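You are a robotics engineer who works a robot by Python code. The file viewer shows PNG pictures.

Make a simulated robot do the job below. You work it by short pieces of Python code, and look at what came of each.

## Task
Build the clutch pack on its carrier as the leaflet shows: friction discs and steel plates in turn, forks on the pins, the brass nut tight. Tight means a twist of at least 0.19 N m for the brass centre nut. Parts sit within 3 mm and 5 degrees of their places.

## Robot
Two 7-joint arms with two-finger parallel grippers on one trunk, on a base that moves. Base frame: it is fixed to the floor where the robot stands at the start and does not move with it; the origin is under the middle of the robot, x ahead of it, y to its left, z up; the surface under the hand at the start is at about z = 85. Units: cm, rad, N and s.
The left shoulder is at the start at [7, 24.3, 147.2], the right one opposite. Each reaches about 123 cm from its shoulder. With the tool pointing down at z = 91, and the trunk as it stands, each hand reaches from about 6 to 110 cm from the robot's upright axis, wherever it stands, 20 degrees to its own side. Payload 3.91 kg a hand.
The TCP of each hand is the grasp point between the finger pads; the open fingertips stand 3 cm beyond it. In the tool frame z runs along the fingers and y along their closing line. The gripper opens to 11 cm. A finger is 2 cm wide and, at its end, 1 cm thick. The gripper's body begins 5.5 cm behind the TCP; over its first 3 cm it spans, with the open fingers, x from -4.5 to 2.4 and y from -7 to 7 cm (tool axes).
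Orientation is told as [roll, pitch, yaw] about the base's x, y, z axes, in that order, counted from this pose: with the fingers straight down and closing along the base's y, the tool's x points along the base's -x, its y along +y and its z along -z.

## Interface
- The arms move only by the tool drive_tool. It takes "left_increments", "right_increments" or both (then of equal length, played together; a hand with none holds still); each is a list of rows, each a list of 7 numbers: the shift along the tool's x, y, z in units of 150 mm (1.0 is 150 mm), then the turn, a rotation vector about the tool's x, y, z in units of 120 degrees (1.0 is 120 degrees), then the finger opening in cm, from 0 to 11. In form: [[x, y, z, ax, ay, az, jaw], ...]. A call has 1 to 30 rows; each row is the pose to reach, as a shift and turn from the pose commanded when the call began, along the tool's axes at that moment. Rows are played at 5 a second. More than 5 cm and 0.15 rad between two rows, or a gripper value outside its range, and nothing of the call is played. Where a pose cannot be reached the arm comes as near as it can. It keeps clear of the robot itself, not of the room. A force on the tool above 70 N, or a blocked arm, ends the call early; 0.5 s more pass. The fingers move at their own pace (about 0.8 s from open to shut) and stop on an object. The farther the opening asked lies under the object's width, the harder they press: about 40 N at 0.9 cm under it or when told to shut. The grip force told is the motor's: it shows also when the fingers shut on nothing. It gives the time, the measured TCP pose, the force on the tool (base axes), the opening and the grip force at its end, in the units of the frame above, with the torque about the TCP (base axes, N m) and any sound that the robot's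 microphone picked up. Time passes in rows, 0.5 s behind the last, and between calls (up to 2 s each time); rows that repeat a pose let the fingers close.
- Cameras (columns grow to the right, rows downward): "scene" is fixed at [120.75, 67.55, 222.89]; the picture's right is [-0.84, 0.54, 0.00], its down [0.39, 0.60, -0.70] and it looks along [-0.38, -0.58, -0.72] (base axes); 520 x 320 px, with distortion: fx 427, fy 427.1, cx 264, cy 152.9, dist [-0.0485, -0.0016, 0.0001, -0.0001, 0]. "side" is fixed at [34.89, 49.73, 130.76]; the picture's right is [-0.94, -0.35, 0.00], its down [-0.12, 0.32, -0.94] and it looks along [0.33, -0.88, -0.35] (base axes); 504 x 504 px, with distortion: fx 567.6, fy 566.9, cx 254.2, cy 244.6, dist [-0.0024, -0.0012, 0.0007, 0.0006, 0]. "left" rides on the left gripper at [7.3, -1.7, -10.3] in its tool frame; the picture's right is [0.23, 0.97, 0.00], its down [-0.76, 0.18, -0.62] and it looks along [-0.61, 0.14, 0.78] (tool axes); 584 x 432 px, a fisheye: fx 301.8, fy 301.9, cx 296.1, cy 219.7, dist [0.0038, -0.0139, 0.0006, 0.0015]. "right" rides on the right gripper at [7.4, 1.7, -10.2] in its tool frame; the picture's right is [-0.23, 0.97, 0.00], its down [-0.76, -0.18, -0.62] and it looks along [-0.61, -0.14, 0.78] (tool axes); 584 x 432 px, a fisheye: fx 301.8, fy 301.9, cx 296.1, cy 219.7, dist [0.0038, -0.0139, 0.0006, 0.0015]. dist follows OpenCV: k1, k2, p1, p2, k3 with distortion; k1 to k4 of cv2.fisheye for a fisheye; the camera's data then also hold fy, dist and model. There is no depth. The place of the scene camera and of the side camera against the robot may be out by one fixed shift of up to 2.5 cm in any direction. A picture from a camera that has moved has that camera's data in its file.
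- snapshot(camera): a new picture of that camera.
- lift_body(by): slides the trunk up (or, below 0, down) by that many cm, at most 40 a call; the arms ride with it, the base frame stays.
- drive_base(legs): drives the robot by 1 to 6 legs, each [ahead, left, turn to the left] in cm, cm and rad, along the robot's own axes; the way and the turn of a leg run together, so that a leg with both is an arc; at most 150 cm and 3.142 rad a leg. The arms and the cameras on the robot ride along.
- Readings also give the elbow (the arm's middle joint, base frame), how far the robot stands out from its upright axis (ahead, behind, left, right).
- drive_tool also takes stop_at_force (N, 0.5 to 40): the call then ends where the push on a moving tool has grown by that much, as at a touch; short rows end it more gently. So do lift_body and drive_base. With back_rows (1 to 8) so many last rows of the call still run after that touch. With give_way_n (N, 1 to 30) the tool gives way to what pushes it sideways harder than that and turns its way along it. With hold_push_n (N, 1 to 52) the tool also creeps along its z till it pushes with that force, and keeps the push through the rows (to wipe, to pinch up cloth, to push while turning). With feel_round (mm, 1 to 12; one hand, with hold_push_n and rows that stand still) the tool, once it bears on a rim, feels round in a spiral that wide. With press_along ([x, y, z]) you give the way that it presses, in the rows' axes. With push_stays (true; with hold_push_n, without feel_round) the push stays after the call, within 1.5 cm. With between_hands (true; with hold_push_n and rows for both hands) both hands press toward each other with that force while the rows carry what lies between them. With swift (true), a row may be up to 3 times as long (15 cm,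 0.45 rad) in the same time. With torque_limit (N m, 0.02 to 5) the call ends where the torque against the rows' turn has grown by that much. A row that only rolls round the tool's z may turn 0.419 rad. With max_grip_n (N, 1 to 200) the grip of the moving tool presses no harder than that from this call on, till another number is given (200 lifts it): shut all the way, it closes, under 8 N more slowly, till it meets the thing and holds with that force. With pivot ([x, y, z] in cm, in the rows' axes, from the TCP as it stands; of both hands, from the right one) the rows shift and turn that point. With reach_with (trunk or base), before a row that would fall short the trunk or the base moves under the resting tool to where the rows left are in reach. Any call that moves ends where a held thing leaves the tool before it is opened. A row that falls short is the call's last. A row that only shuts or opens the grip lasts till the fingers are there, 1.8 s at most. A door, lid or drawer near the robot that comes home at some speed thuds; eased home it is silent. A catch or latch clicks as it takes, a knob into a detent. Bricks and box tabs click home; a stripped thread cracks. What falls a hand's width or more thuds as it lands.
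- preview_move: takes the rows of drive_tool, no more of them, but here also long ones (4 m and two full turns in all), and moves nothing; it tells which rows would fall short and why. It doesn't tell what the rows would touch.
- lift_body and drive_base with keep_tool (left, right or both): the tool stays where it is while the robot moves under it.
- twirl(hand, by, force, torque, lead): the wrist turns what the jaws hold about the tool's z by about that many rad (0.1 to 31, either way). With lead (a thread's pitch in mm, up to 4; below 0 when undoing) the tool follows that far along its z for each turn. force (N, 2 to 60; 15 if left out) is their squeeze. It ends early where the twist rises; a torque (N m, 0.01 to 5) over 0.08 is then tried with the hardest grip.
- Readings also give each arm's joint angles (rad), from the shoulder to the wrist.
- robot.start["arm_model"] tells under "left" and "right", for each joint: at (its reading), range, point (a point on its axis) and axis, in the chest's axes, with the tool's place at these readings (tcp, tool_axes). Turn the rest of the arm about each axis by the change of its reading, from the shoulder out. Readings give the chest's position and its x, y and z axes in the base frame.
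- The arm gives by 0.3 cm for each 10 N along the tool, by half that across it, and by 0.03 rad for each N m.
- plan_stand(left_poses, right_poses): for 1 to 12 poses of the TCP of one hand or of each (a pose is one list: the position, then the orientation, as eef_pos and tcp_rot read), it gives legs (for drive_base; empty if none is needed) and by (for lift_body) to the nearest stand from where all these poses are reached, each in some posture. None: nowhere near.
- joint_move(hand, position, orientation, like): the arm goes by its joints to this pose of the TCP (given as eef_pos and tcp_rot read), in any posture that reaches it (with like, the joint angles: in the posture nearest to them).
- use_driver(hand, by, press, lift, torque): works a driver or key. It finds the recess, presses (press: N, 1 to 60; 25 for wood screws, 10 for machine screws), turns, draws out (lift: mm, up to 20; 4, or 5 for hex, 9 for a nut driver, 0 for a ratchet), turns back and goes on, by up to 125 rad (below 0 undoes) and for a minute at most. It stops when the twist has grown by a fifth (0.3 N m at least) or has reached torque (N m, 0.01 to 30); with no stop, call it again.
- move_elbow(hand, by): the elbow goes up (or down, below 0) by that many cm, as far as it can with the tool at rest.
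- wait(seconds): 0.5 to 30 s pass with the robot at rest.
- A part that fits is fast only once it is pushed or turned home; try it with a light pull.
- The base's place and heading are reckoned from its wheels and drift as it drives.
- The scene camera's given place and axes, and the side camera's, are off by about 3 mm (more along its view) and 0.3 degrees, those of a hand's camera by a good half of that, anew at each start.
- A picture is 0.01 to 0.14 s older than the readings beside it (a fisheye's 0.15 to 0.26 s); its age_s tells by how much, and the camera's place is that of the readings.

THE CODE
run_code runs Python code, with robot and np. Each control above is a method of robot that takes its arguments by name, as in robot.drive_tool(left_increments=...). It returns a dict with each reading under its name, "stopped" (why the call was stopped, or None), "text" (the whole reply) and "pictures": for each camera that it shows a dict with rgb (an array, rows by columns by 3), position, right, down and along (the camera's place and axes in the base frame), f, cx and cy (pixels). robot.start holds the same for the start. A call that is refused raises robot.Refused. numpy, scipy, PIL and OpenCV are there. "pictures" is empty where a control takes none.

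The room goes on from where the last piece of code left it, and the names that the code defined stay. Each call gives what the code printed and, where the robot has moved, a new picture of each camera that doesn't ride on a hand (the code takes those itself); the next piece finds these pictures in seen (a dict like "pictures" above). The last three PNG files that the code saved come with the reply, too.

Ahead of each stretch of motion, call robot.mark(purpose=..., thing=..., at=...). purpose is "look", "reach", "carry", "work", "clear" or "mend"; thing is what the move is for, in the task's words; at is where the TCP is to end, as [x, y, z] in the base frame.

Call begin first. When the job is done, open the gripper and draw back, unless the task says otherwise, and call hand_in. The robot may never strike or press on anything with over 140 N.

Request:
begin()

```text
The code runs in /workdir/runs/start0.
time: 0.0
left_eef_pos: [80.13, -1.65, 114.76]
left_tcp_rot: [0.001, 0.003, 0.0]
left_contact_force: [-0.6, -0.2, 0.5]
left_wrist_torque: [0.0, 0.0, 0.01]
left_width: 10.98
left_grip_force: 0.0
left_joint angles: [1.967, 0.188, -2.389, 1.618, -1.108, 0.867, -2.047]
left_elbow: [57.43, 31.87, 165.23]
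right_eef_pos: [55.12, -69.64, 120.07]
right_tcp_rot: [0.0, 0.001, 0.0]
right_contact_force: [-0.4, 0.3, 0.7]
right_wrist_torque: [0.02, 0.02, 0.01]
right_width: 11.01
right_grip_force: 0.1
right_joint angles: [1.292, -0.145, 1.461, 1.932, 1.819, 1.731, 1.389]
right_elbow: [59.29, -20.37, 132.62]
trunk travel left (down, up): [-91.7, 2.3]
robot x, y, heading: [-0.35, -0.01, 0.003]
stands out: [86.7, 27.0, 40.5, 76.6]
chest position: [1.54, -0.19, 147.17]
chest axes: [[0.9999, 0.0, -0.011], [0.0, 1.0, 0.0016], [0.011, -0.0016, 0.9999]]
at 0 s; pictures: scene, side
```

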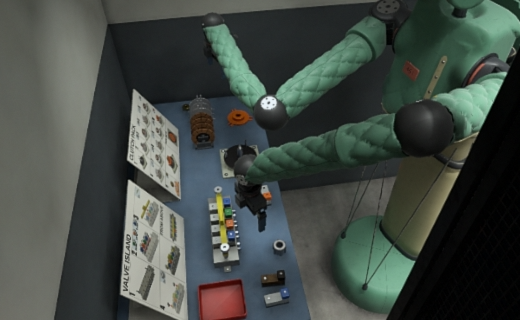

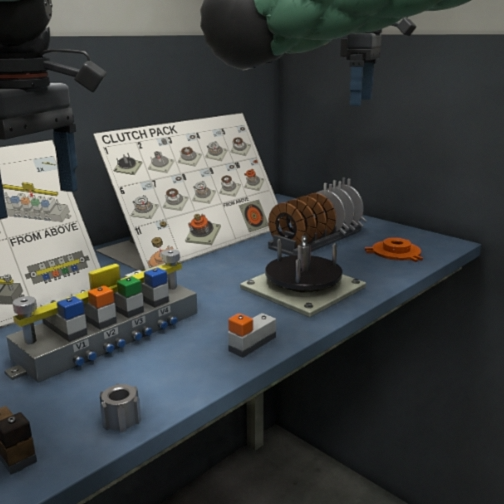

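```python
from PIL import Image
import cv2, json
print(robot.start.keys())
for k,v in robot.start.items():
    if k not in ('pictures','text'): print(k, v)
P={}
for c in ['scene','side','left','right']:
    r=robot.snapshot(camera=c)
    p=r['pictures'][c]; P[c]=p
    print(c,{k:v for k,v in p.items() if k!='rgb'})
def save(p,name,s=2,box=None):
    a=p['rgb'] if isinstance(p,dict) else p
    im=Image.fromarray(np.asarray(a).astype(np.uint8))
    if box: im=im.crop(box)
    im=im.resize((int(im.width*s),int(im.height*s)),Image.LANCZOS if s!=int(s) or s<8 else Image.BICUBIC); im.save(name)
save(P['left'],'l.png');save(P['right'],'r.png');save(P['side'],'s.png',6,(85,105,295,285))
```

```text
dict_keys(['stopped', 'text', 'time', 'left_eef_pos', 'left_tcp_rot', 'left_contact_force', 'left_wrist_torque', 'left_width', 'left_grip_force', 'left_joint angles', 'left_elbow', 'right_eef_pos', 'right_tcp_rot', 'right_contact_force', 'right_wrist_torque', 'right_width', 'right_grip_force', 'right_joint angles', 'right_elbow', 'trunk travel left (down, up)', 'robot x, y, heading', 'stands out', 'chest position', 'chest axes', 'pictures', 'arm_model'])
stopped None
time 0.0
left_eef_pos [80.13, -1.65, 114.76]
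left_tcp_rot [0.001, 0.003, 0.0]
left_contact_force [-0.6, -0.2, 0.5]
left_wrist_torque [0.0, 0.0, 0.01]
left_width 10.98
left_grip_force 0.0
left_joint angles [1.967, 0.188, -2.389, 1.618, -1.108, 0.867, -2.047]
left_elbow [57.43, 31.87, 165.23]
right_eef_pos [55.12, -69.64, 120.07]
right_tcp_rot [0.0, 0.001, 0.0]
right_contact_force [-0.4, 0.3, 0.7]
right_wrist_torque [0.02, 0.02, 0.01]
right_width 11.01
right_grip_force 0.1
right_joint angles [1.292, -0.145, 1.461, 1.932, 1.819, 1.731, 1.389]
right_elbow [59.29, -20.37, 132.62]
trunk travel left (down, up) [-91.7, 2.3]
robot x, y, heading [-0.35, -0.01, 0.003]
stands out [86.7, 27.0, 40.5, 76.6]
chest position [1.54, -0.19, 147.17]
chest axes [[0.9999, 0.0, -0.011], [0.0, 1.0, 0.0016], [0.011, -0.0016, 0.9999]]
arm_model {'left': {'at': [1.96734, 0.1878, -2.38988, 1.61827, -1.10828, 0.8683, -2.04675], 'range': [[-1.15192, 2.96706], [-0.40143, 2.56563], [-2.56563, 2.56563], [0.03491, 2.51327], [-2.86234, 2.86234], [-2.00713, 2.00713], [-3.00197, 3.00197]], 'point': [[5.37, 15.83, 0.11], [5.37, 24.49, 0.1], [20.01, 27.53, 6.41], [55.66, 32.13, 18.84], [64.88, 21.84, 10.0], [77.22, -1.24, -11.61], [77.33, -1.26, -17.11]], 'axis': [[0.0, -1.0, 0.0016], [-0.3964, 0.0015, 0.9181], [-0.902, -0.1873, -0.3891], [0.1455, 0.7166, -0.6822], [-0.3634, 0.68, 0.6368], [0.8884, 0.4587, 0.0172], [-0.0208, 0.0028, 0.9998]], 'slides': [False, False, False, False, False, False, False], 'tcp': [77.61, -1.3, -30.61], 'tool_axes': [[-0.9998, -0.0006, -0.0208], [-0.0005, 1.0, -0.0028], [0.0208, -0.0028, -0.9998]]}, 'right': {'at': [1.29172, -0.14486, 1.46067, 1.93278, 1.81793, 1.73067, 1.38946], 'range': [[-1.15192, 2.96706], [-0.40143, 2.56563], [-2.56563, 2.56563], [0.03491, 2.51327], [-2.86234, 2.86234], [-2.00713, 2.00713], [-3.00197, 3.00197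]], 'point': [[5.37, -15.35, 0.16], [5.37, -24.01, 0.18], [20.85, -21.68, -4.08], [57.6, -19.88, -13.75], [58.23, -36.18, -12.04], [52.08, -69.13, -6.68], [52.19, -69.14, -12.18]], 'axis': [[0.0, -1.0, 0.0016], [-0.2648, -0.0016, -0.9643], [0.9542, 0.1439, -0.2623], [-0.2479, -0.1104, -0.9625], [-0.1814, -0.9706, 0.158], [0.9834, -0.1802, 0.0215], [0.0213, -0.0027, -0.9998]], 'slides': [False, False, False, False, False, False, False], 'tcp': [52.48, -69.18, -25.67], 'tool_axes': [[-0.9998, -0.0001, -0.0213], [0.0, 1.0, -0.0027], [0.0213, -0.0027, -0.9998]]}}
scene {'position': array([120.75,  67.55, 222.89]), 'right': array([-0.8394,  0.5435,  0.    ]), 'down': array([ 0.3906,  0.6033, -0.6954]), 'along': array([-0.3779, -0.5837, -0.7187]), 'f': 427.0, 'cx': 264.0, 'cy': 152.9, 'fy': 427.1, 'dist': array([-0.0485, -0.0016,  0.0001, -0.0001,  0.    ]), 'model': 'radial', 'age_s': 0.074}
side {'position': array([ 34.89,  49.73, 130.76]), 'right': array([-0.9352, -0.354 ,  0.    ]), 'down': array([-0.1227,  0.324 , -0.9381]), 'along': array([ 0.3321, -0.8773, -0.3465]), 'f': 567.6, 'cx': 254.2, 'cy': 244.6, 'fy': 566.9, 'dist': array([-0.0024, -0.0012,  0.0007,  0.0006,  0.    ]), 'model': 'radial', 'age_s': 0.059}
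left {'position': array([ 72.9 ,  -3.33, 125.21]), 'right': array([-0.2267,  0.974 ,  0.0011]), 'down': array([0.7627, 0.1768, 0.6221]), 'along': array([ 0.6057,  0.1419, -0.783 ]), 'f': 301.8, 'cx': 296.1, 'cy': 219.7, 'fy': 301.9, 'dist': array([ 0.0038, -0.0139,  0.0006,  0.0015]), 'model': 'fisheye', 'age_s': 0.2}
right {'position': array([ 47.93, -67.84, 130.19]), 'right': array([ 2.262e-01,  9.741e-01, -9.000e-04]), 'down': array([ 0.7623, -0.1765,  0.6227]), 'along': array([ 0.6064, -0.1415, -0.7824]), 'f': 301.8, 'cx': 296.1, 'cy': 219.7, 'fy': 301.9, 'dist': array([ 0.0038, -0.0139,  0.0006,  0.0015]), 'model': 'fisheye', 'age_s': 0.236}
at 0 s; pictures: l.png, r.png, s.png
```

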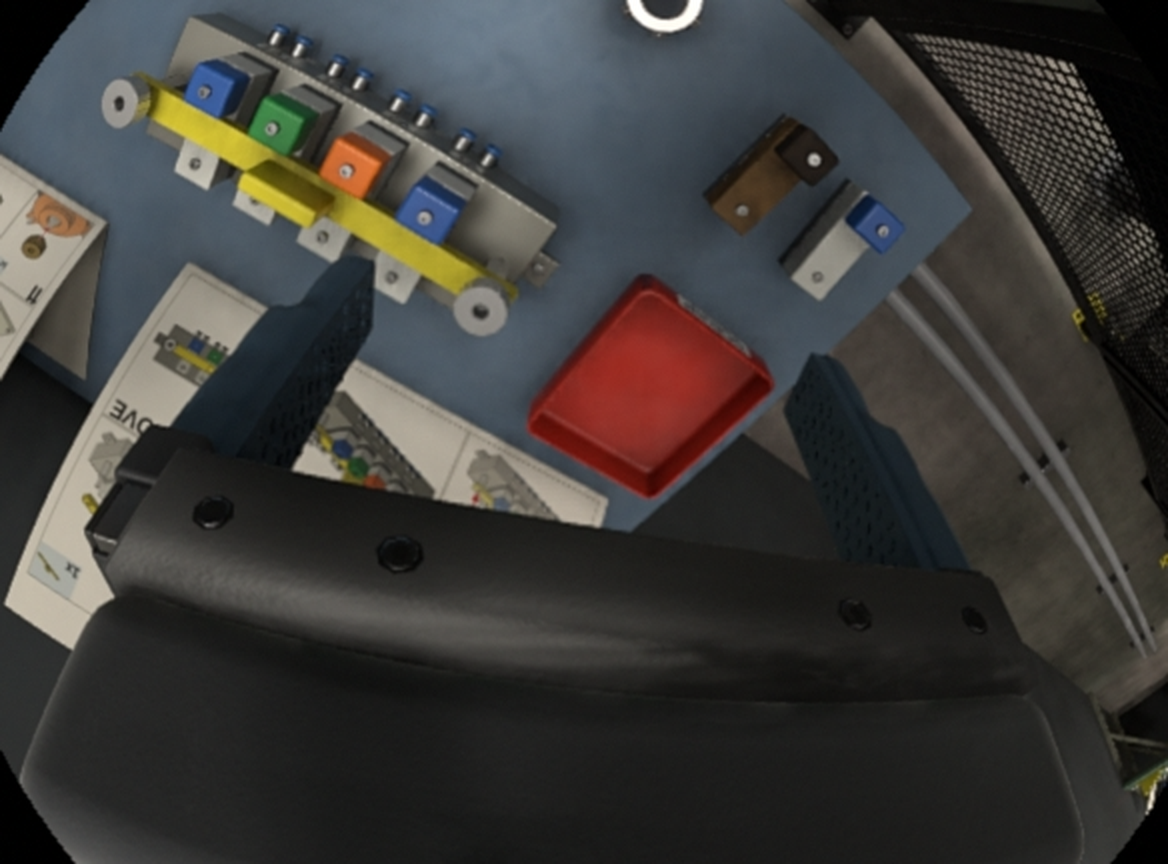

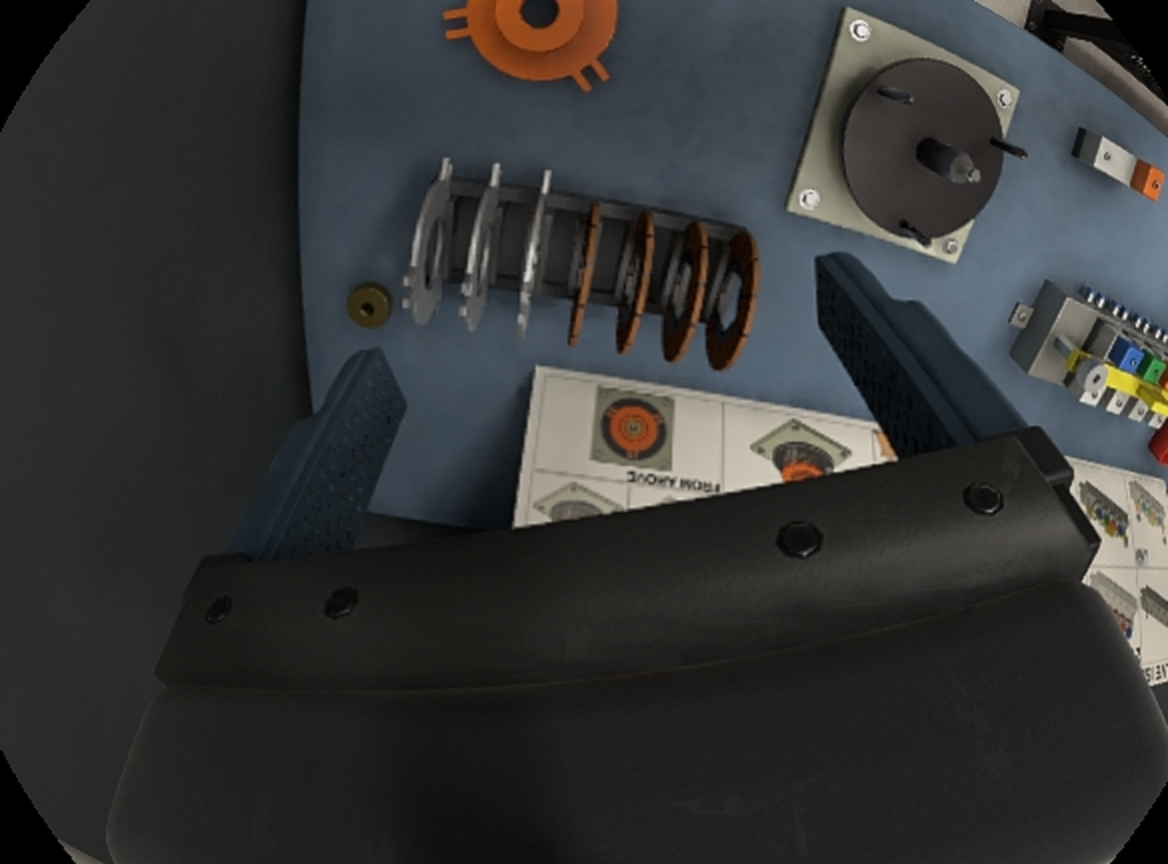

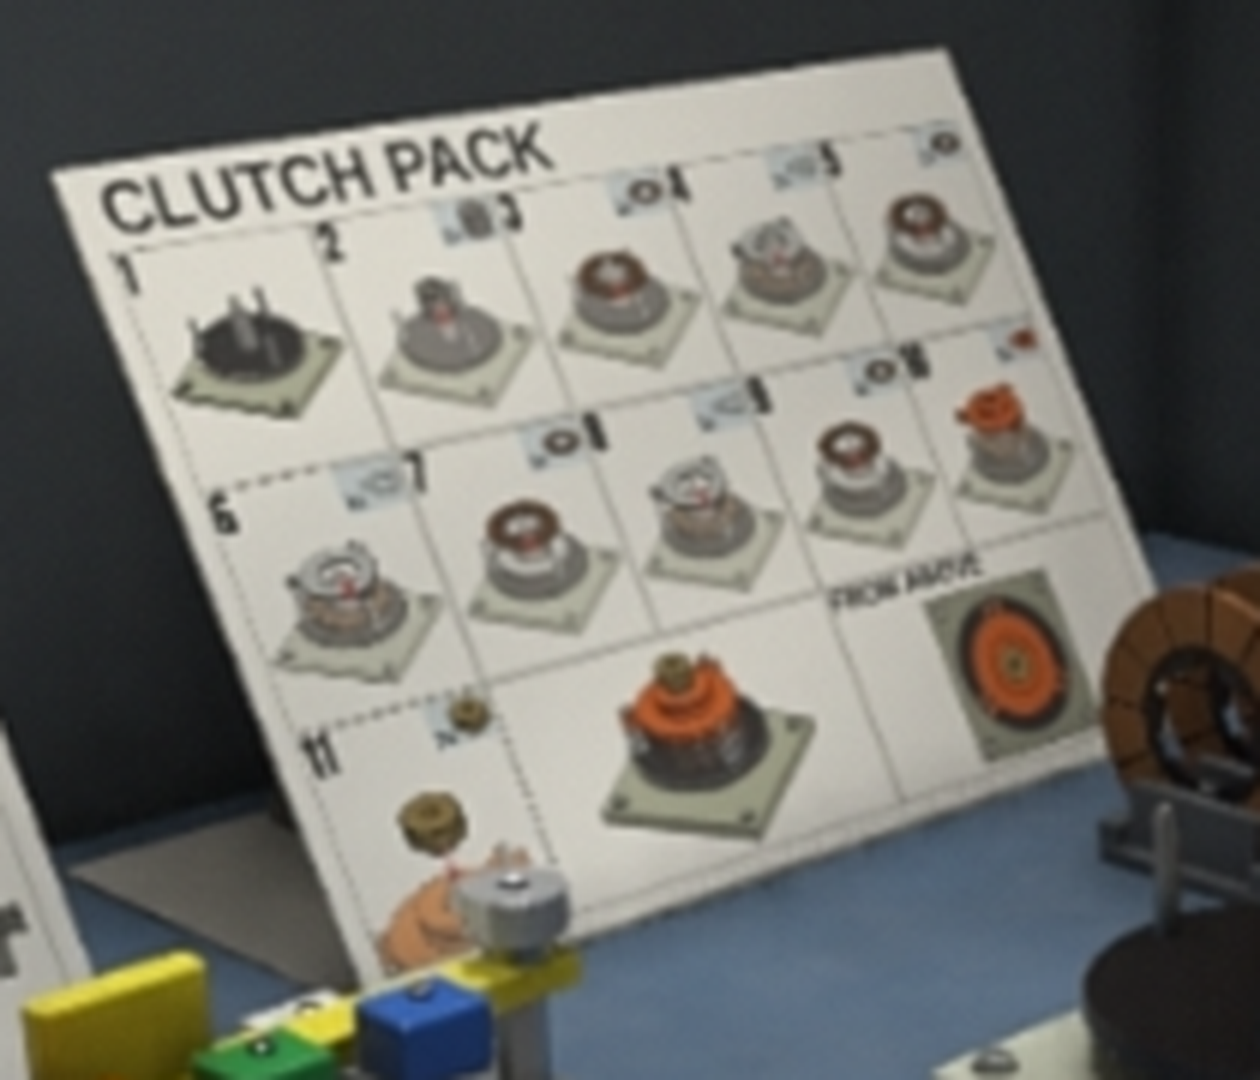

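```python
def snap(c,n=6):
    acc=None
    for i in range(n):
        p=robot.snapshot(camera=c)['pictures'][c]
        a=p['rgb'].astype(float)
        acc=a if acc is None else acc+a
    p=dict(p); p['rgb']=acc/n
    return p
for c in P: P[c]=snap(c,8)
def save(p,name,s=2,box=None,g=1.0):
    a=p['rgb'] if isinstance(p,dict) else p
    a=np.asarray(a).astype(np.float32)
    if box: a=a[box[1]:box[3],box[0]:box[2]]
    a=cv2.resize(a,None,fx=s,fy=s,interpolation=cv2.INTER_CUBIC)
    a=255*(np.clip(a,0,255)/255)**g
    Image.fromarray(a.astype(np.uint8)).save(name)
save(P['side'],'a.png',6,(230,165,440,325),0.75)
save(P['right'],'b.png',6,(160,0,400,200),0.75)
save(P['right'],'c.png',8,(380,0,530,145),0.7)
```

```text
at 0 s; pictures: a.png, b.png, c.png
```

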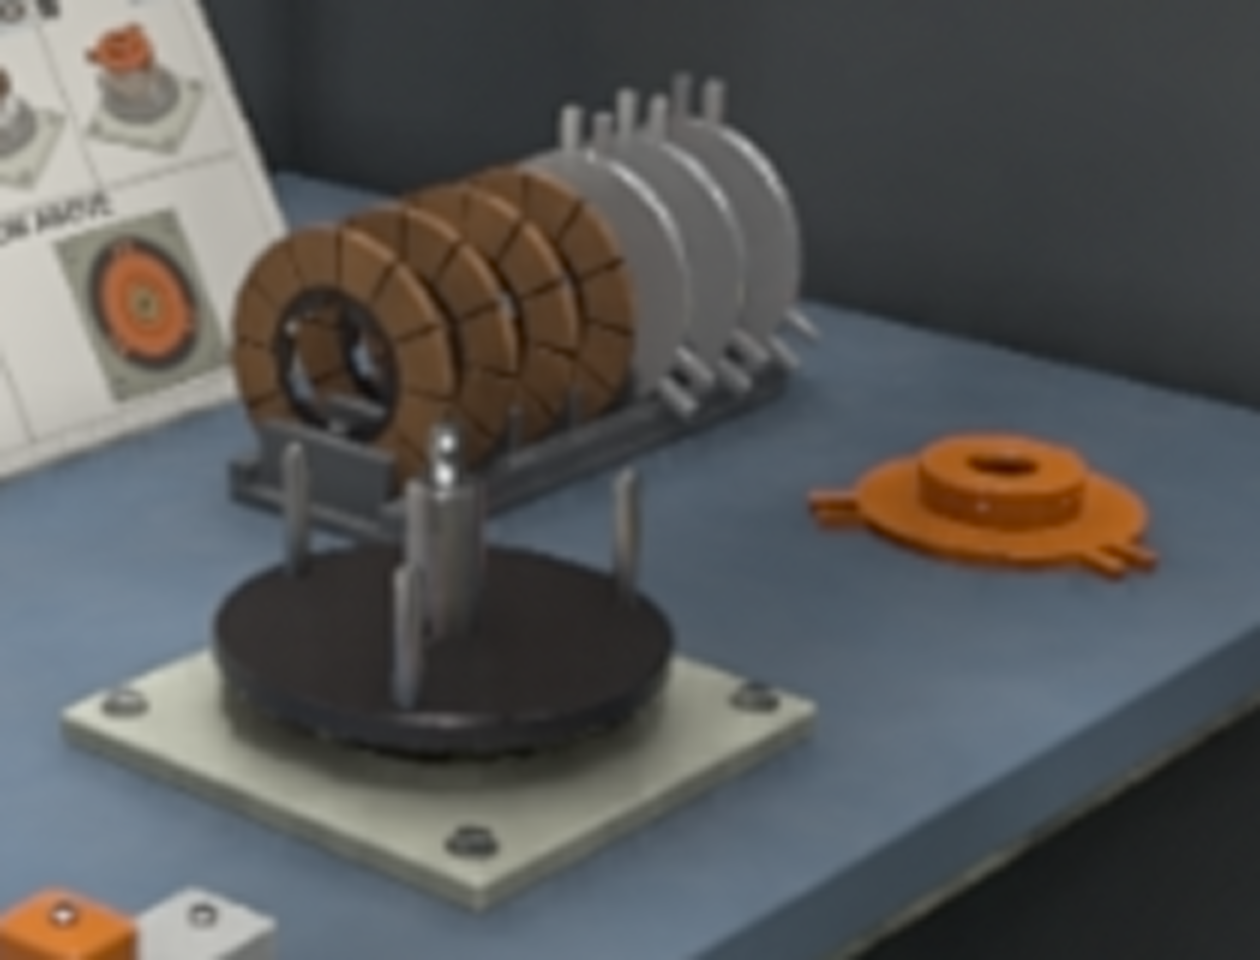

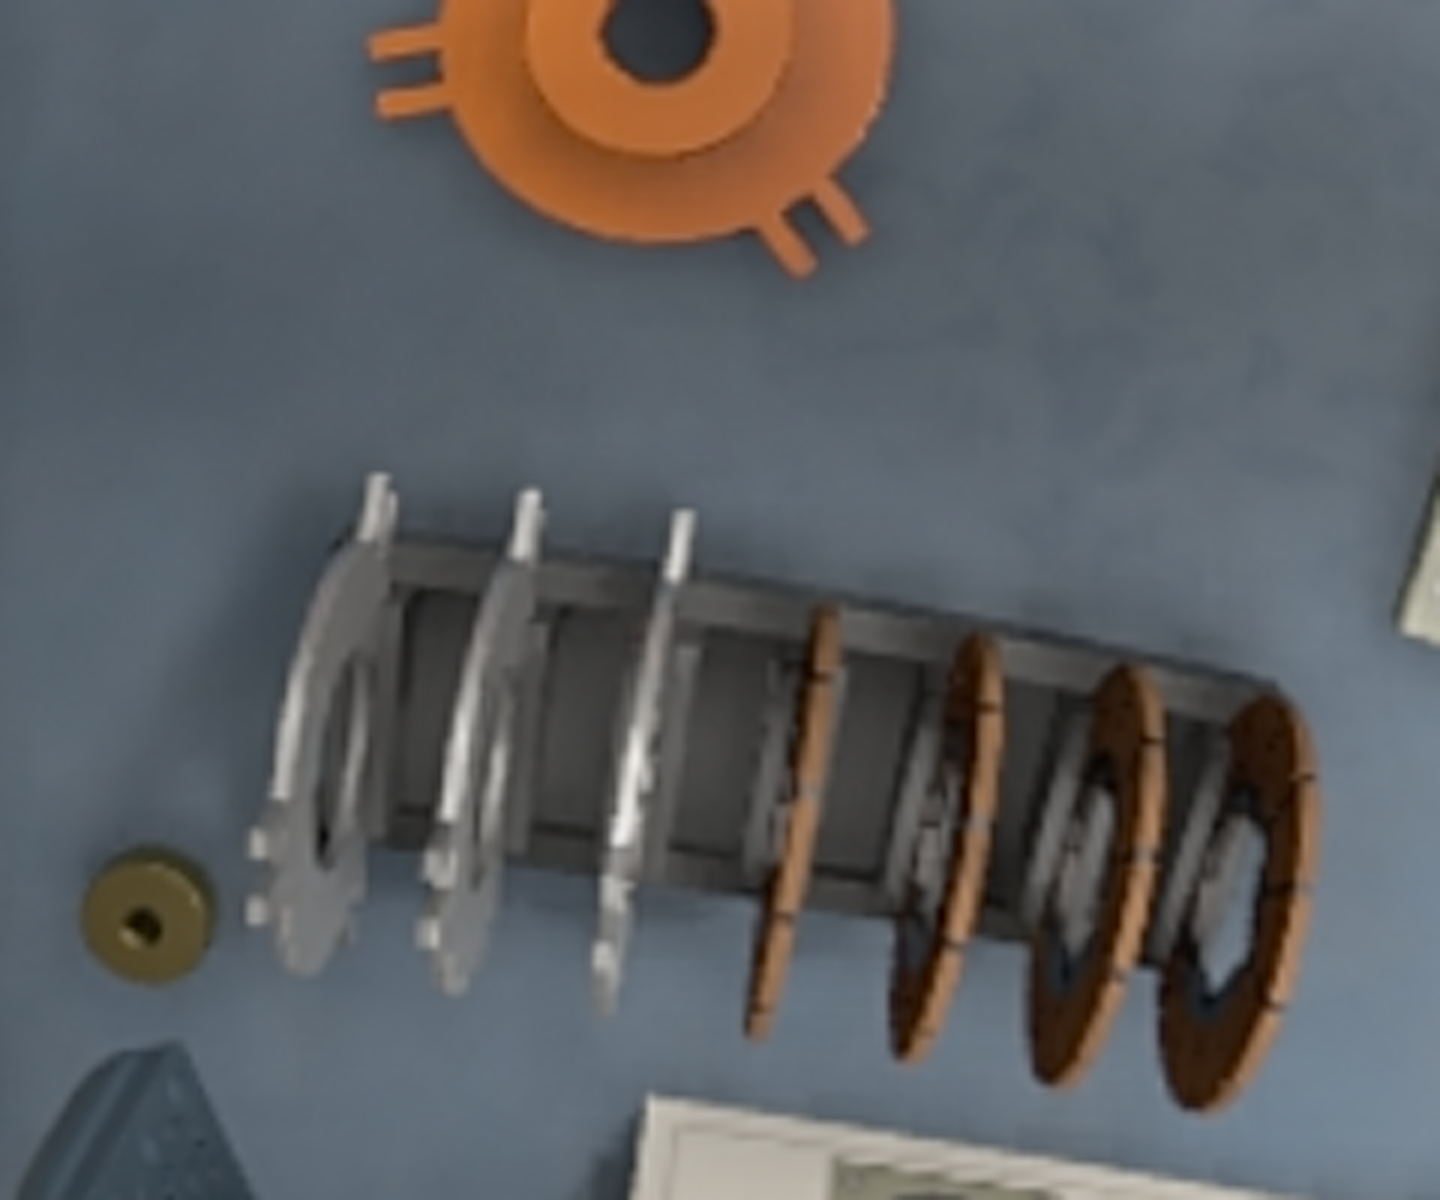

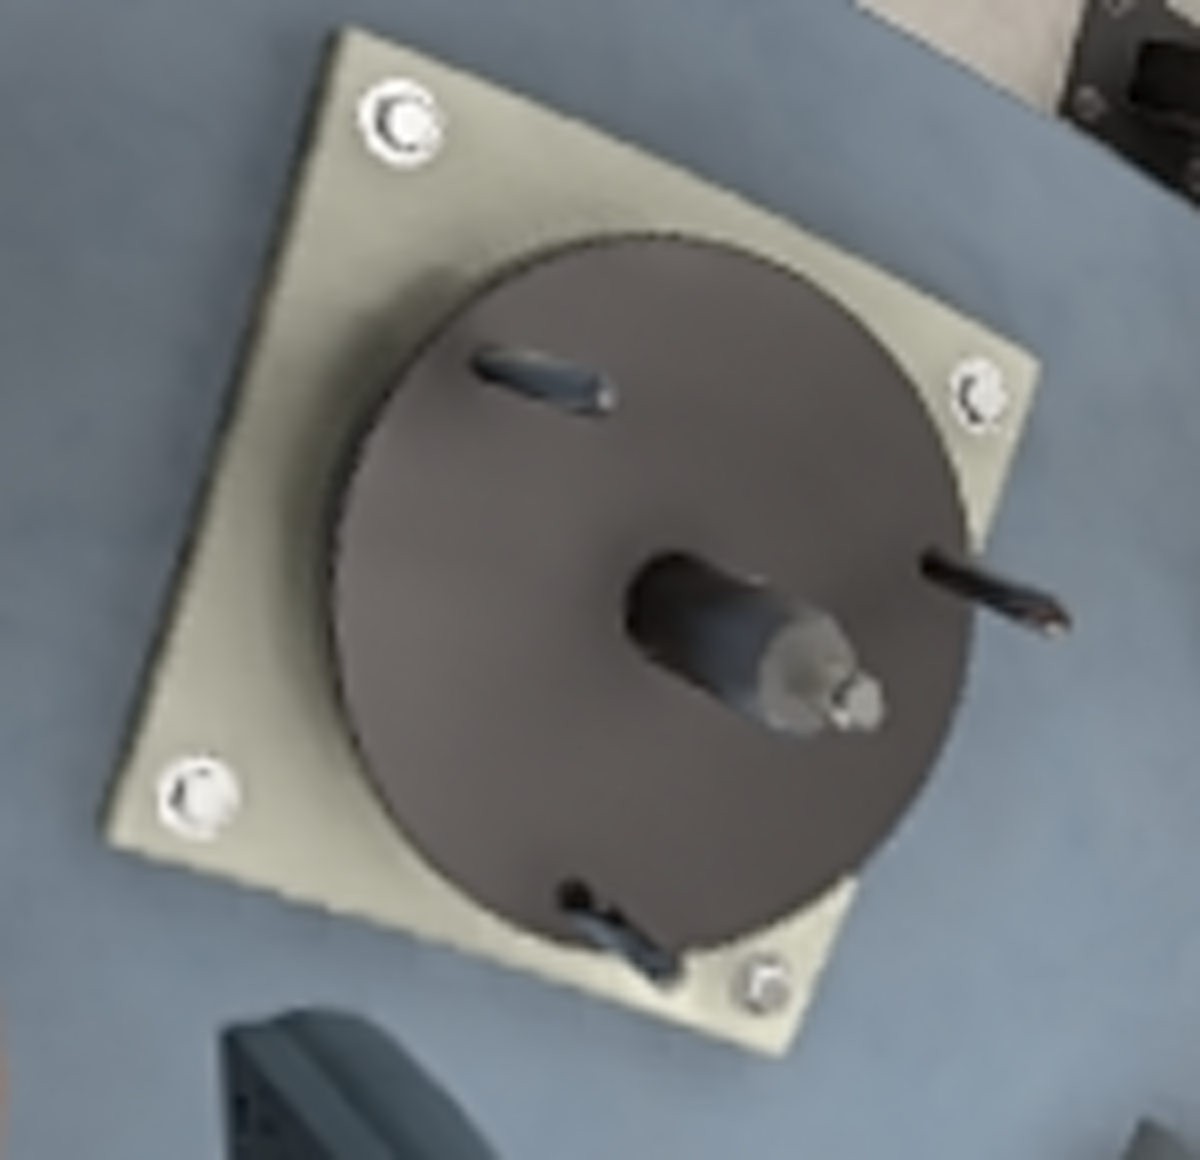

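```python
save(P['side'],'a.png',14,(85,372,155,442),0.75)
save(P['scene'],'b.png',6,(110,80,320,320),0.75)
save(P['left'],'c.png',14,(295,0,370,35),1)
```

```text
at 0 s; pictures: a.png, b.png, c.png
```

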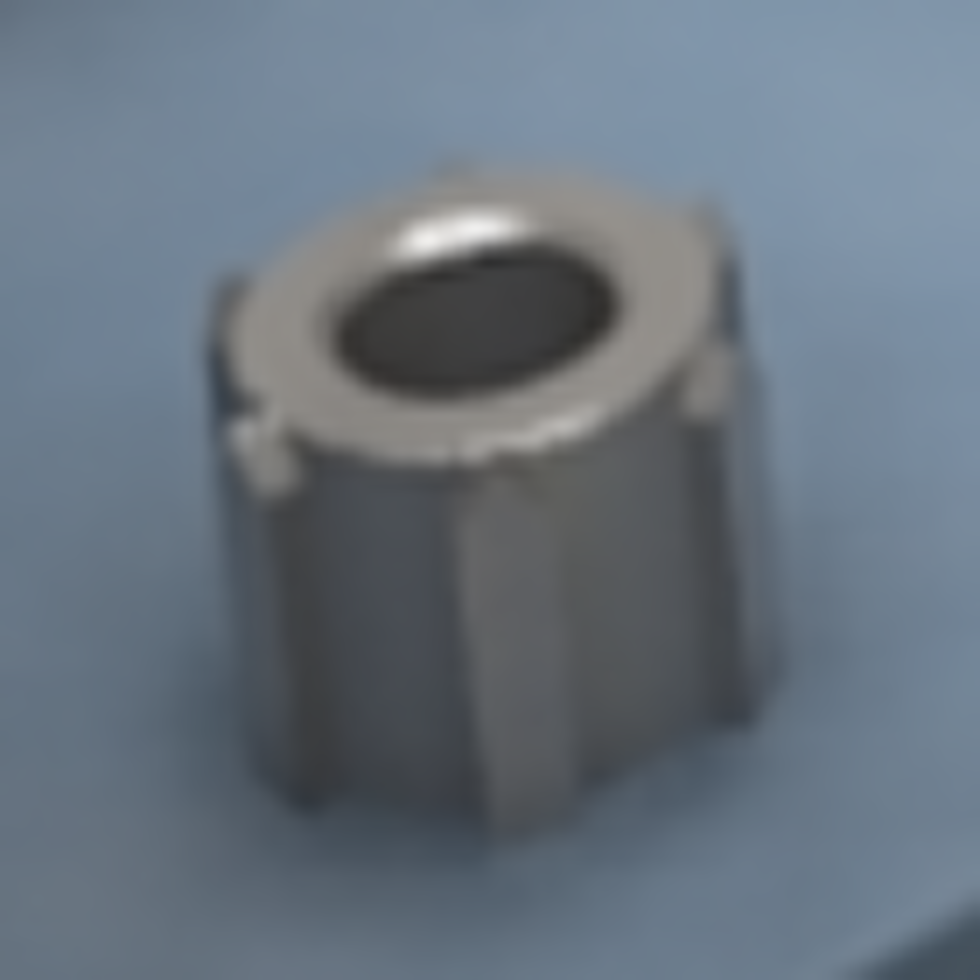

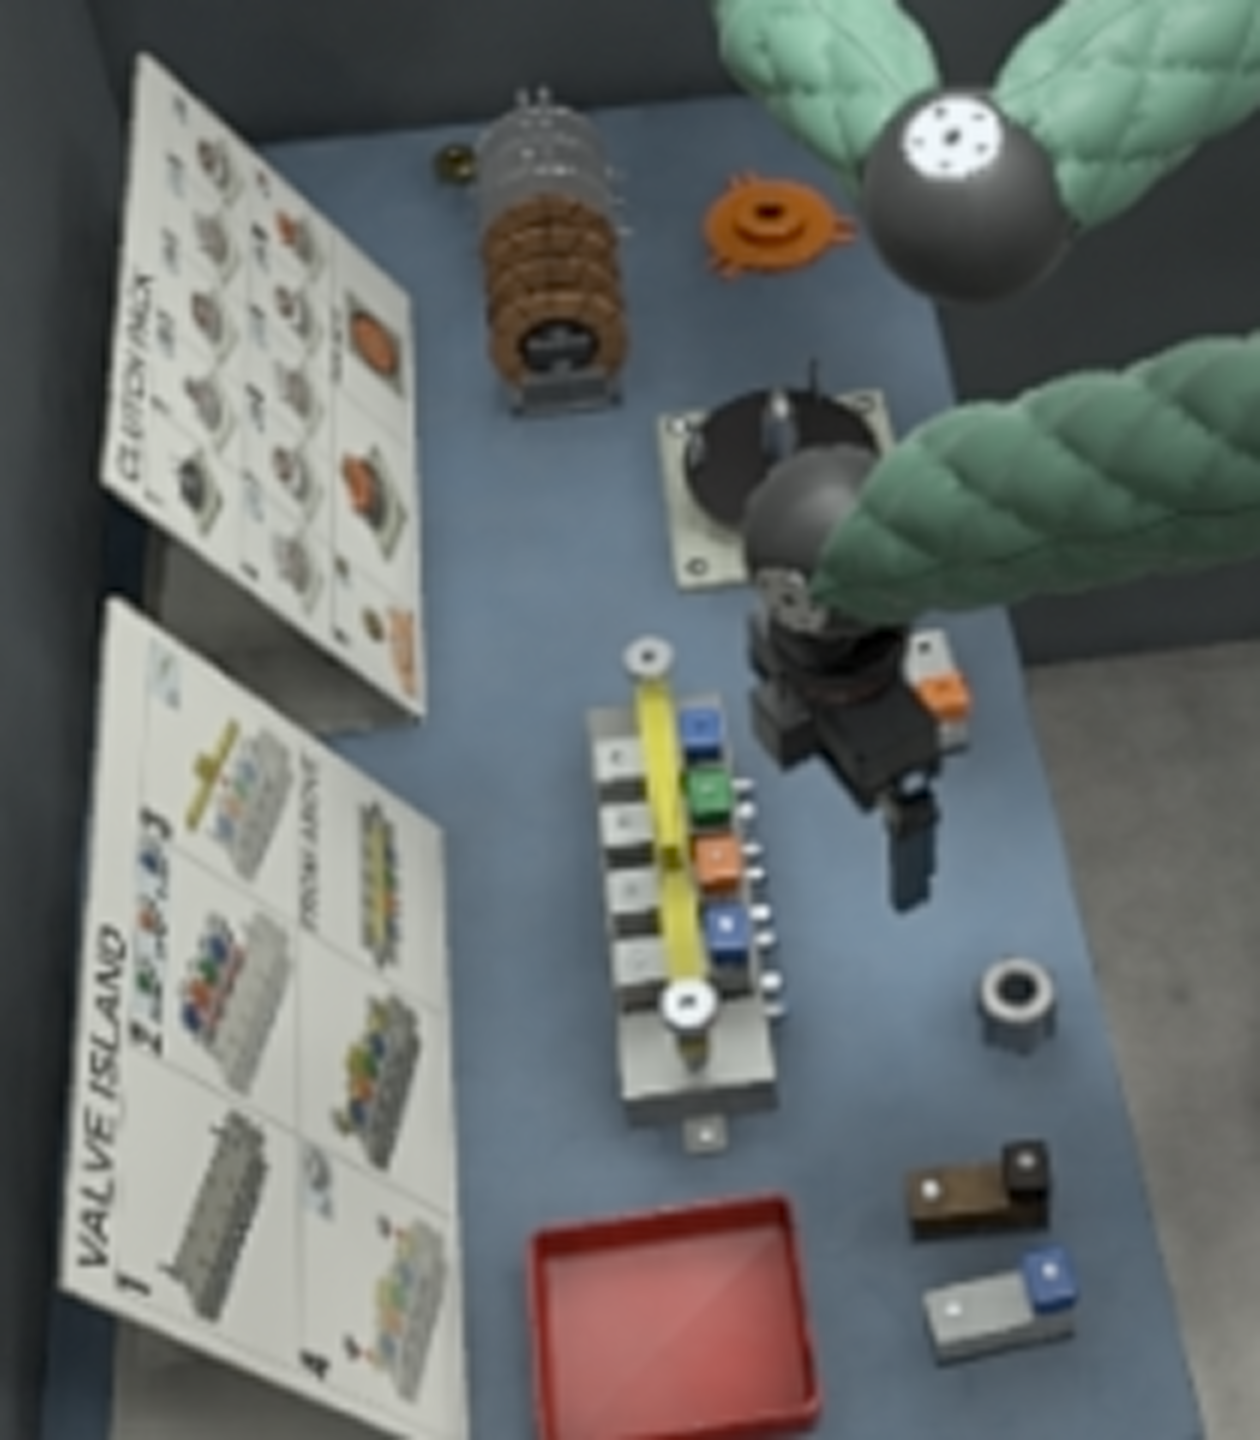

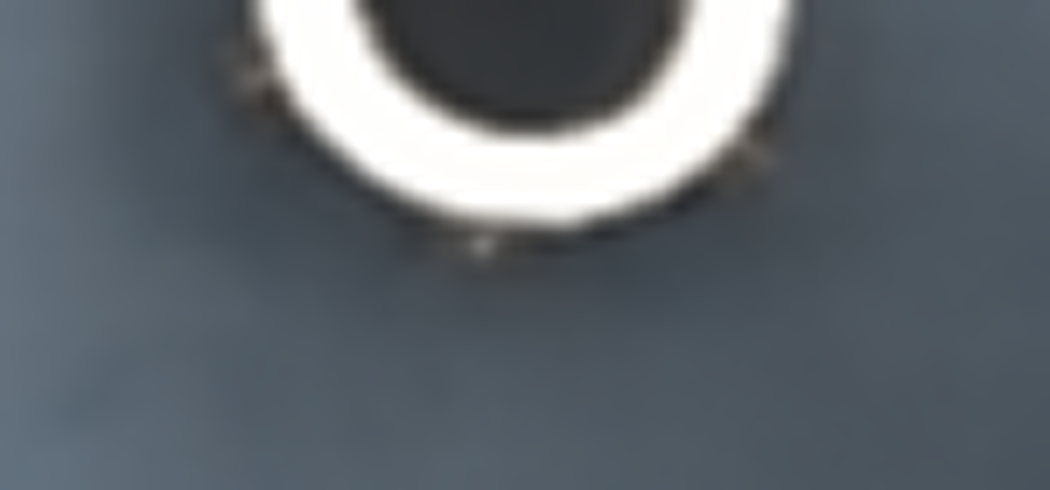

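```python
from scipy.spatial.transform import Rotation as Rot
from scipy.optimize import least_squares
np.set_printoptions(precision=3,suppress=True,linewidth=150)
def camR(p):
    R=np.array([p['right'],p['down'],p['along']],float).T
    u,_,vt=np.linalg.svd(R); return u@vt
def proj(p,X):
    X=np.asarray(X,float); sh=X.shape; X=X.reshape(-1,3)
    c=(X-p['position'])@camR(p); d=p['dist']
    if p['model']=='fisheye':
        r=np.hypot(c[:,0],c[:,1])+1e-12; th=np.arctan2(r,c[:,2])
        td=th*(1+d[0]*th**2+d[1]*th**4+d[2]*th**6+d[3]*th**8)
        x=c[:,0]/r*td; y=c[:,1]/r*td
    else:
        a=c[:,0]/c[:,2]; b=c[:,1]/c[:,2]; r2=a*a+b*b
        k=1+d[0]*r2+d[1]*r2**2+d[4]*r2**3
        x=a*k+2*d[2]*a*b+d[3]*(r2+2*a*a); y=b*k+d[2]*(r2+2*b*b)+2*d[3]*a*b
    return np.stack([p['f']*x+p['cx'],p['fy']*y+p['cy']],-1).reshape(sh[:-1]+(2,))
def ray(p,uv):
    K=np.array([[p['f'],0,p['cx']],[0,p['fy'],p['cy']],[0,0,1.]])
    uv=np.asarray(uv,float); q=uv.reshape(-1,1,2)
    if p['model']=='fisheye': n=cv2.fisheye.undistortPoints(q,K,np.array(p['dist'],float))
    else: n=cv2.undistortPoints(q,K,np.array(p['dist'],float))
    n=n.reshape(-1,2); v=np.c_[n,np.ones(len(n))]@camR(p).T
    v/=np.linalg.norm(v,axis=1,keepdims=True)
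    return v.reshape(uv.shape[:-1]+(3,))
def onz(p,uv,z):
    v=ray(p,uv); o=np.array(p['position']); return o+v*((z-o[2])/v[...,2:3])
def tri(obs):
    A=np.zeros((3,3));b=np.zeros(3)
    for p,uv in obs:
        v=ray(p,uv);M=np.eye(3)-np.outer(v,v);A+=M;b+=M@p['position']
    X=np.linalg.solve(A,b)
    X=least_squares(lambda X:np.concatenate([proj(p,X)-uv for p,uv in obs]),X).x
    return X,np.array([proj(p,X)-uv for p,uv in obs]).ravel()
def Z(x,y,s,box): return np.array([(x+.5)/s-.5+box[0],(y+.5)/s-.5+box[1]])
S=lambda x,y:Z(x,y,6,(230,165)); Rc=lambda x,y:Z(x,y,8,(380,0)); Rb=lambda x,y:Z(x,y,6,(160,0)); C=lambda x,y:Z(x,y,6,(110,80)); H=lambda x,y:Z(x,y,2,(0,0))
pts={
 'boltA':dict(right=Rc(404,123),side=S(755,694),scene=C(866,402)),
 'boltB':dict(right=Rc(982,396),side=S(472,838)),
 'boltC':dict(right=Rc(766,986),side=S(124,699),scene=C(697,566)),
 'boltD':dict(right=Rc(203,797),scene=C(681,426)),
 'cornA':dict(right=Rc(348,27),side=S(820,706)),
 'cornB':dict(right=Rc(1042,361),side=S(480,892)),
 'cornC':dict(right=Rc(783,1058),side=S(60,716),scene=C(679,585)),
 'cornD':dict(right=Rc(108,842),scene=C(657,414)),
 'pin1':dict(right=Rc(608,398),side=S(627,468),scene=C(814,358)),
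 'pin2':dict(right=Rc(1062,622),side=S(405,566)),
 'pin3':dict(right=Rc(676,973),side=S(295,443)),
 'stud':dict(right=Rc(864,706),side=S(446,428),scene=C(779,393)),
 'orange':dict(right=Rb(658,30),side=S(1002,461),scene=C(769,211)),
 'nut':dict(right=Rb(142,924),scene=C(456,158)),
 'hub':dict(side=Z(475,315,14,(85,372)),scene=C(1017,988),left=Z(526,-35,14,(295,0))),
 'kn1':dict(left=H(120,103),scene=C(648,655),right=H(1097,381),side=np.array([170.2,251.6])),
 'kn2':dict(left=H(481,312),scene=C(688,1001),side=np.array([23.5,301.5])),
 'blueS':dict(left=H(883,231),scene=C(1050,1270)),
 'brownS':dict(left=H(814,159),scene=C(1026,1161)),
 'brown2':dict(left=H(741,210),scene=C(931,1189)),
 'orV':dict(left=H(346,171),scene=C(716,856)),
 'orS':dict(right=H(1155,184),side=S(63,912),scene=C(944,688)),
 'orS2':dict(right=H(1108,157),side=S(202,912),scene=C(923,648)),
}
for k,o in pts.items(): print(k,*tri([(P[c],uv) for c,uv in o.items()]))
def adj(p,dt,dr):
    q=dict(p); R=Rot.from_rotvec(dr).as_matrix()@camR(p)
    q['position']=np.array(p['position'])+dt; q['right'],q['down'],q['along']=R.T; return q
cams=['scene','side','left','right']
X0=np.array([tri([(P[c],uv) for c,uv in o.items()])[0] for o in pts.values()])
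def mk(x):
    return {c:adj(P[c],x[3+6*i:6+6*i]+(x[:3] if i<2 else 0),x[6+6*i:9+6*i]) for i,c in enumerate(cams)}
def res(x):
    Q=mk(x); X=x[27:].reshape(-1,3); r=[x[:3]/1.5]
    for i in range(4):
        k=1 if i<2 else .55
        r+= [x[3+6*i:6+6*i]/(.25*k),x[6+6*i:9+6*i]/(.004*k)]
    for Xi,o in zip(X,pts.values()):
        for c,uv in o.items(): r.append((proj(Q[c],Xi)-uv)/.4)
    return np.concatenate(r)
sol=least_squares(res,np.r_[np.zeros(27),X0.ravel()],loss='soft_l1')
print(sol.x[:3],sol.x[3:27].reshape(4,6)); Q=mk(sol.x)
W={}
for k,o in pts.items():
    X,e=tri([(Q[c],uv) for c,uv in o.items()]); W[k]=X; print(k,X,e)
```

```text
boltA [ 50.713 -49.108  87.064] [ 0.839  4.856  5.828  1.545 -0.163 -0.984]
boltB [ 56.424 -36.254  86.902] [0.712 5.844 5.764 2.05 ]
boltC [ 69.208 -41.481  86.779] [ 1.153  5.491  4.989  3.344  0.528 -0.4  ]
boltD [ 62.958 -54.303  86.132] [-0.216  0.449  1.384  0.111]
cornA [ 48.823 -49.847  86.783] [0.677 4.573 5.626 0.861]
cornB [ 55.698 -34.195  86.345] [0.596 5.592 5.294 1.807]
cornC [ 71.137 -40.663  86.324] [1.035 5.053 4.519 2.901 0.564 0.239]
cornD [ 63.669 -56.303  86.034] [-0.285  0.597  1.846  0.211]
pin1 [ 54.916 -48.963  93.921] [ 0.886  5.24   6.942  2.675  0.205 -0.904]
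pin2 [ 59.31  -39.178  93.607] [0.965 5.996 6.655 3.142]
pin3 [ 65.389 -47.571  93.619] [1.281 5.45  6.477 3.942]
stud [ 59.862 -45.172  95.775] [ 0.883  5.205  6.369  3.237  0.525 -0.23 ]
orange [ 45.939 -70.771  88.284] [ 1.357  3.741  5.51   0.67   0.576 -1.407]
nut [ 63.915 -90.964  86.472] [-0.254  0.417  1.17   0.823]
hub [70.354  0.376 89.642] [ 7.296 -0.35   0.946 -1.571  2.092  7.458]
kn1 [ 78.52  -28.85   96.181] [ 1.302  4.126  2.145 -0.679  2.143  2.617  6.767  2.646]
kn2 [89.109 -5.656 95.73 ] [ 1.767  6.095  1.187 -0.492  6.722  2.613]
blueS [79.195 17.192 90.253] [-0.697  0.559  2.142 -0.317]
brownS [76.412 10.98  90.064] [-0.659  0.593  2.371 -0.326]
brown2 [81.445  8.449 87.652] [-0.538  0.426  1.778  0.05 ]
orV [ 82.389 -15.171  92.935] [-0.098  0.034  0.259  0.216]
orS [ 62.786 -20.076  91.123] [ 1.23   6.679  4.848  3.003 -0.29  -0.322]
orS2 [ 60.949 -25.243  88.971] [ 0.899  6.184  4.814  2.706  0.007 -0.665]
[-1.914 -0.688 -0.541] [[ 0.079 -0.06  -0.046  0.001 -0.002  0.002]
 [-0.12   0.041  0.032  0.005 -0.006  0.   ]
 [-0.011 -0.    -0.076 -0.     0.    -0.   ]
 [ 0.021  0.005  0.083 -0.     0.    -0.   ]]
boltA [ 49.985 -48.905  86.615] [ 0.001 -0.158 -0.093 -0.061 -0.186  0.157]
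boltB [ 55.53  -36.108  86.616] [0.017 0.122 0.121 0.04 ]
boltC [ 68.318 -41.648  86.656] [ 0.044  0.303  0.194  0.218  0.147 -0.197]
boltD [ 62.759 -54.369  86.584] [ 0.043 -0.091 -0.279 -0.021]
cornA [ 48.094 -49.571  86.207] [-0.046 -0.285 -0.347 -0.045]
cornB [ 54.759 -34.023  86.058] [-0.028 -0.231 -0.219 -0.07 ]
cornC [ 70.217 -40.863  86.207] [-0.103 -0.088 -0.055 -0.225  0.184  0.377]
cornD [ 63.458 -56.359  86.511] [-0.03   0.064  0.198  0.022]
pin1 [ 54.3   -48.842  93.632] [ 0.059  0.06   0.168  0.07  -0.233 -0.01 ]
pin2 [ 58.538 -39.177  93.414] [0.054 0.306 0.343 0.153]
pin3 [ 64.685 -47.704  93.536] [0.119 0.47  0.57  0.329]
stud [ 59.188 -45.199  95.638] [-0.043 -0.199 -0.179 -0.196 -0.066  0.241]
orange [ 45.335 -70.881  87.379] [ 0.012  0.021  0.003  0.039  0.024 -0.114]
nut [ 63.571 -90.461  87.376] [-0.023  0.039  0.11   0.076]
hub [69.526  0.019 88.885] [ 0.434 -0.042  0.189 -0.1    0.112  0.481]
kn1 [ 78.042 -29.317  95.874] [-0.201  0.121  0.293 -0.03  -0.087 -0.5   -0.355 -0.084]
kn2 [88.362 -5.99  95.597] [-0.127 -0.424 -0.108  0.271 -0.406 -0.231]
blueS [78.924 16.747 91.03 ] [ 0.048 -0.039 -0.149  0.023]
brownS [76.218 10.637 90.932] [-0.037  0.034  0.135 -0.02 ]
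brown2 [81.096  8.14  88.698] [ 0.059 -0.048 -0.201 -0.004]
orV [ 81.802 -14.466  94.758] [ 0.065 -0.023 -0.181 -0.15 ]
orS [ 61.661 -20.314  90.903] [ 0.105  0.218  0.166  0.164 -0.136 -0.131]
orS2 [ 59.889 -25.345  88.767] [-0.07  -0.047 -0.165  0.019  0.217 -0.278]
at 0 s; pictures: none, as the robot has not moved
```

```python
CC=np.array([59.15,-45.26]); TH=np.radians(-23.4)
U=np.array([np.cos(TH),np.sin(TH),0]);V=np.array([-np.sin(TH),np.cos(TH),0]);EZ=np.array([0,0,1.])
def toT(X): X=np.asarray(X,float); d=X-np.r_[CC,0]; return np.stack([d@U,d@V,d[...,2]],-1)
def frT(u,v,z): return np.r_[CC,0]+u*U+v*V+z*EZ
def circ(c,r,n=EZ,N=120,a=None):
    n=np.asarray(n,float);n=n/np.linalg.norm(n)
    if a is None: a=np.array([1.,0,0]) if abs(n[2])>.7 else EZ
    a=a-n*(a@n);a/=np.linalg.norm(a);b=np.cross(n,a);t=np.linspace(0,2*np.pi,N)
    return np.asarray(c)+r*(np.outer(np.cos(t),a)+np.outer(np.sin(t),b))
def overlay(p,name,s,box,curves,g=.75):
    a=np.asarray(p['rgb']).astype(np.float32)[box[1]:box[3],box[0]:box[2]]
    a=cv2.resize(a,None,fx=s,fy=s,interpolation=cv2.INTER_CUBIC);a=(255*(np.clip(a,0,255)/255)**g).astype(np.uint8).copy()
    for cv in curves:
        col=(0,255,0)
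        if isinstance(cv,tuple): cv,col=cv
        uv=(proj(p,np.asarray(cv).reshape(-1,3))-box[:2]+.5)*s-.5
        if len(uv)==1: cv2.circle(a,tuple(np.round(uv[0]).astype(int).tolist()),3,col,-1)
        else: cv2.polylines(a,[np.round(uv*16).astype(np.int32)],False,col,1,cv2.LINE_AA,4)
    Image.fromarray(a).save(name); return a
def dcurve(p,X,uv):
    q=proj(p,X);out=[]
    for x in np.atleast_2d(uv):
        a=q[:-1];d=q[1:]-a;t=np.clip(((x-a)*d).sum(1)/((d*d).sum(1)+1e-12),0,1)
        e=x-(a+t[:,None]*d);n=np.linalg.norm(e,axis=1);i=n.argmin();out.append(n[i]*np.sign(d[i,0]*e[i,1]-d[i,1]*e[i,0]))
    return np.array(out)
# carrier top
o={'right':[Rc(*x) for x in [(333,600),(400,392),(520,268),(650,234),(800,276),(925,420),(973,620),(930,795),(830,893),(640,958),(470,912),(365,760)]],
   'side':[S(*x) for x in [(214,635),(250,582),(350,549),(550,553),(650,594),(675,635),(620,695),(480,722),(330,712),(240,677)]]}
s=least_squares(lambda x:np.concatenate([dcurve(Q[c],circ(x[:3],x[3]),uv) for c,uv in o.items()]),[59,-45,89,7]);print('carrier',s.x,np.abs(s.fun).max())
# first friction disc
o={'right':[Rb(*x) for x in [(1280,695),(1312,750),(1321,830),(1308,930),(1280,1020),(1240,1090),(1205,1110)]],
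   'side':[S(*x) for x in [(233,335),(245,280),(285,237),(330,226),(385,256),(425,315),(442,385),(250,410)]],
   'scene':[C(*x) for x in [(488,340),(628,340),(558,293),(505,378),(618,372)]]}
def disc(x): return circ(x[:3],x[3],[np.cos(x[4]),np.sin(x[4]),0])
s=least_squares(lambda x:np.concatenate([dcurve(Q[c],disc(x),uv) for c,uv in o.items()]),[65,-62,91,5,1.16]);print('fd1',s.x,np.degrees(s.x[4]),toT(s.x[:3]),np.abs(s.fun).max())
for nm,a,b in [('s1a',Rb(604,958),S(570,107)),('s1b',Rb(615,890),S(603,115)),('s2a',Rb(427,933),S(627,91)),('s2b',Rb(433,863),S(658,96)),('s3a',Rb(257,908),S(682,76)),('s3b',Rb(259,842),S(714,81))]:
    X,e=tri([(Q['right'],a),(Q['side'],b)]);print(nm,X,toT(X),e)
for k in W: print(k,toT(W[k]))
```

```text
carrier [ 59.21  -45.225  89.017   7.145] 1.1210399110883151
fd1 [ 68.034 -62.2    91.208   5.107   1.153] 66.04136105571285 [ 14.881 -12.018  91.208] 0.6798375551048577
s1a [ 63.009 -75.772  97.976] [ 15.66  -26.47   97.976] [0.055 0.155 0.282 0.138]
s1b [ 61.61  -75.139  97.954] [ 14.124 -26.444  97.954] [0.016 0.044 0.082 0.037]
s2a [ 61.574 -79.089  97.955] [ 15.66  -30.084  97.955] [0.047 0.12  0.226 0.099]
s2b [ 60.142 -78.445  98.001] [ 14.089 -30.062  98.001] [0.099 0.249 0.482 0.191]
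s3a [ 60.105 -82.332  97.929] [ 15.599 -33.643  97.929] [0.053 0.123 0.241 0.092]
s3b [ 58.72  -81.717  97.989] [ 14.084 -33.629  97.989] [0.029 0.067 0.134 0.046]
boltA [-6.964 -6.985 86.615]
boltB [-6.957  6.962 86.616]
boltC [ 6.98   6.956 86.656]
boltD [ 6.93  -6.927 86.584]
cornA [-8.434 -8.348 86.207]
cornB [-8.493  8.569 86.058]
cornC [ 8.411  8.431 86.207]
cornD [ 8.361 -8.475 86.511]
pin1 [-3.029 -5.213 93.632]
pin2 [-2.977  5.34  93.414]
pin3 [ 6.05  -0.045 93.536]
stud [ 0.011  0.072 95.638]
orange [ -2.503 -29.     87.379]
nut [ 22.009 -39.728  87.376]
hub [-8.459 45.676 88.885]
kn1 [11.006 22.135 95.874]
kn2 [11.213 47.642 95.597]
blueS [-6.478 64.76  91.03 ]
brownS [-6.536 58.078 90.932]
brown2 [-1.066 57.724 88.698]
orV [ 8.56  37.258 94.758]
orS [-7.603 23.892 90.903]
orS2 [-7.231 18.571 88.767]
at 0 s; pictures: none, as the robot has not moved
```

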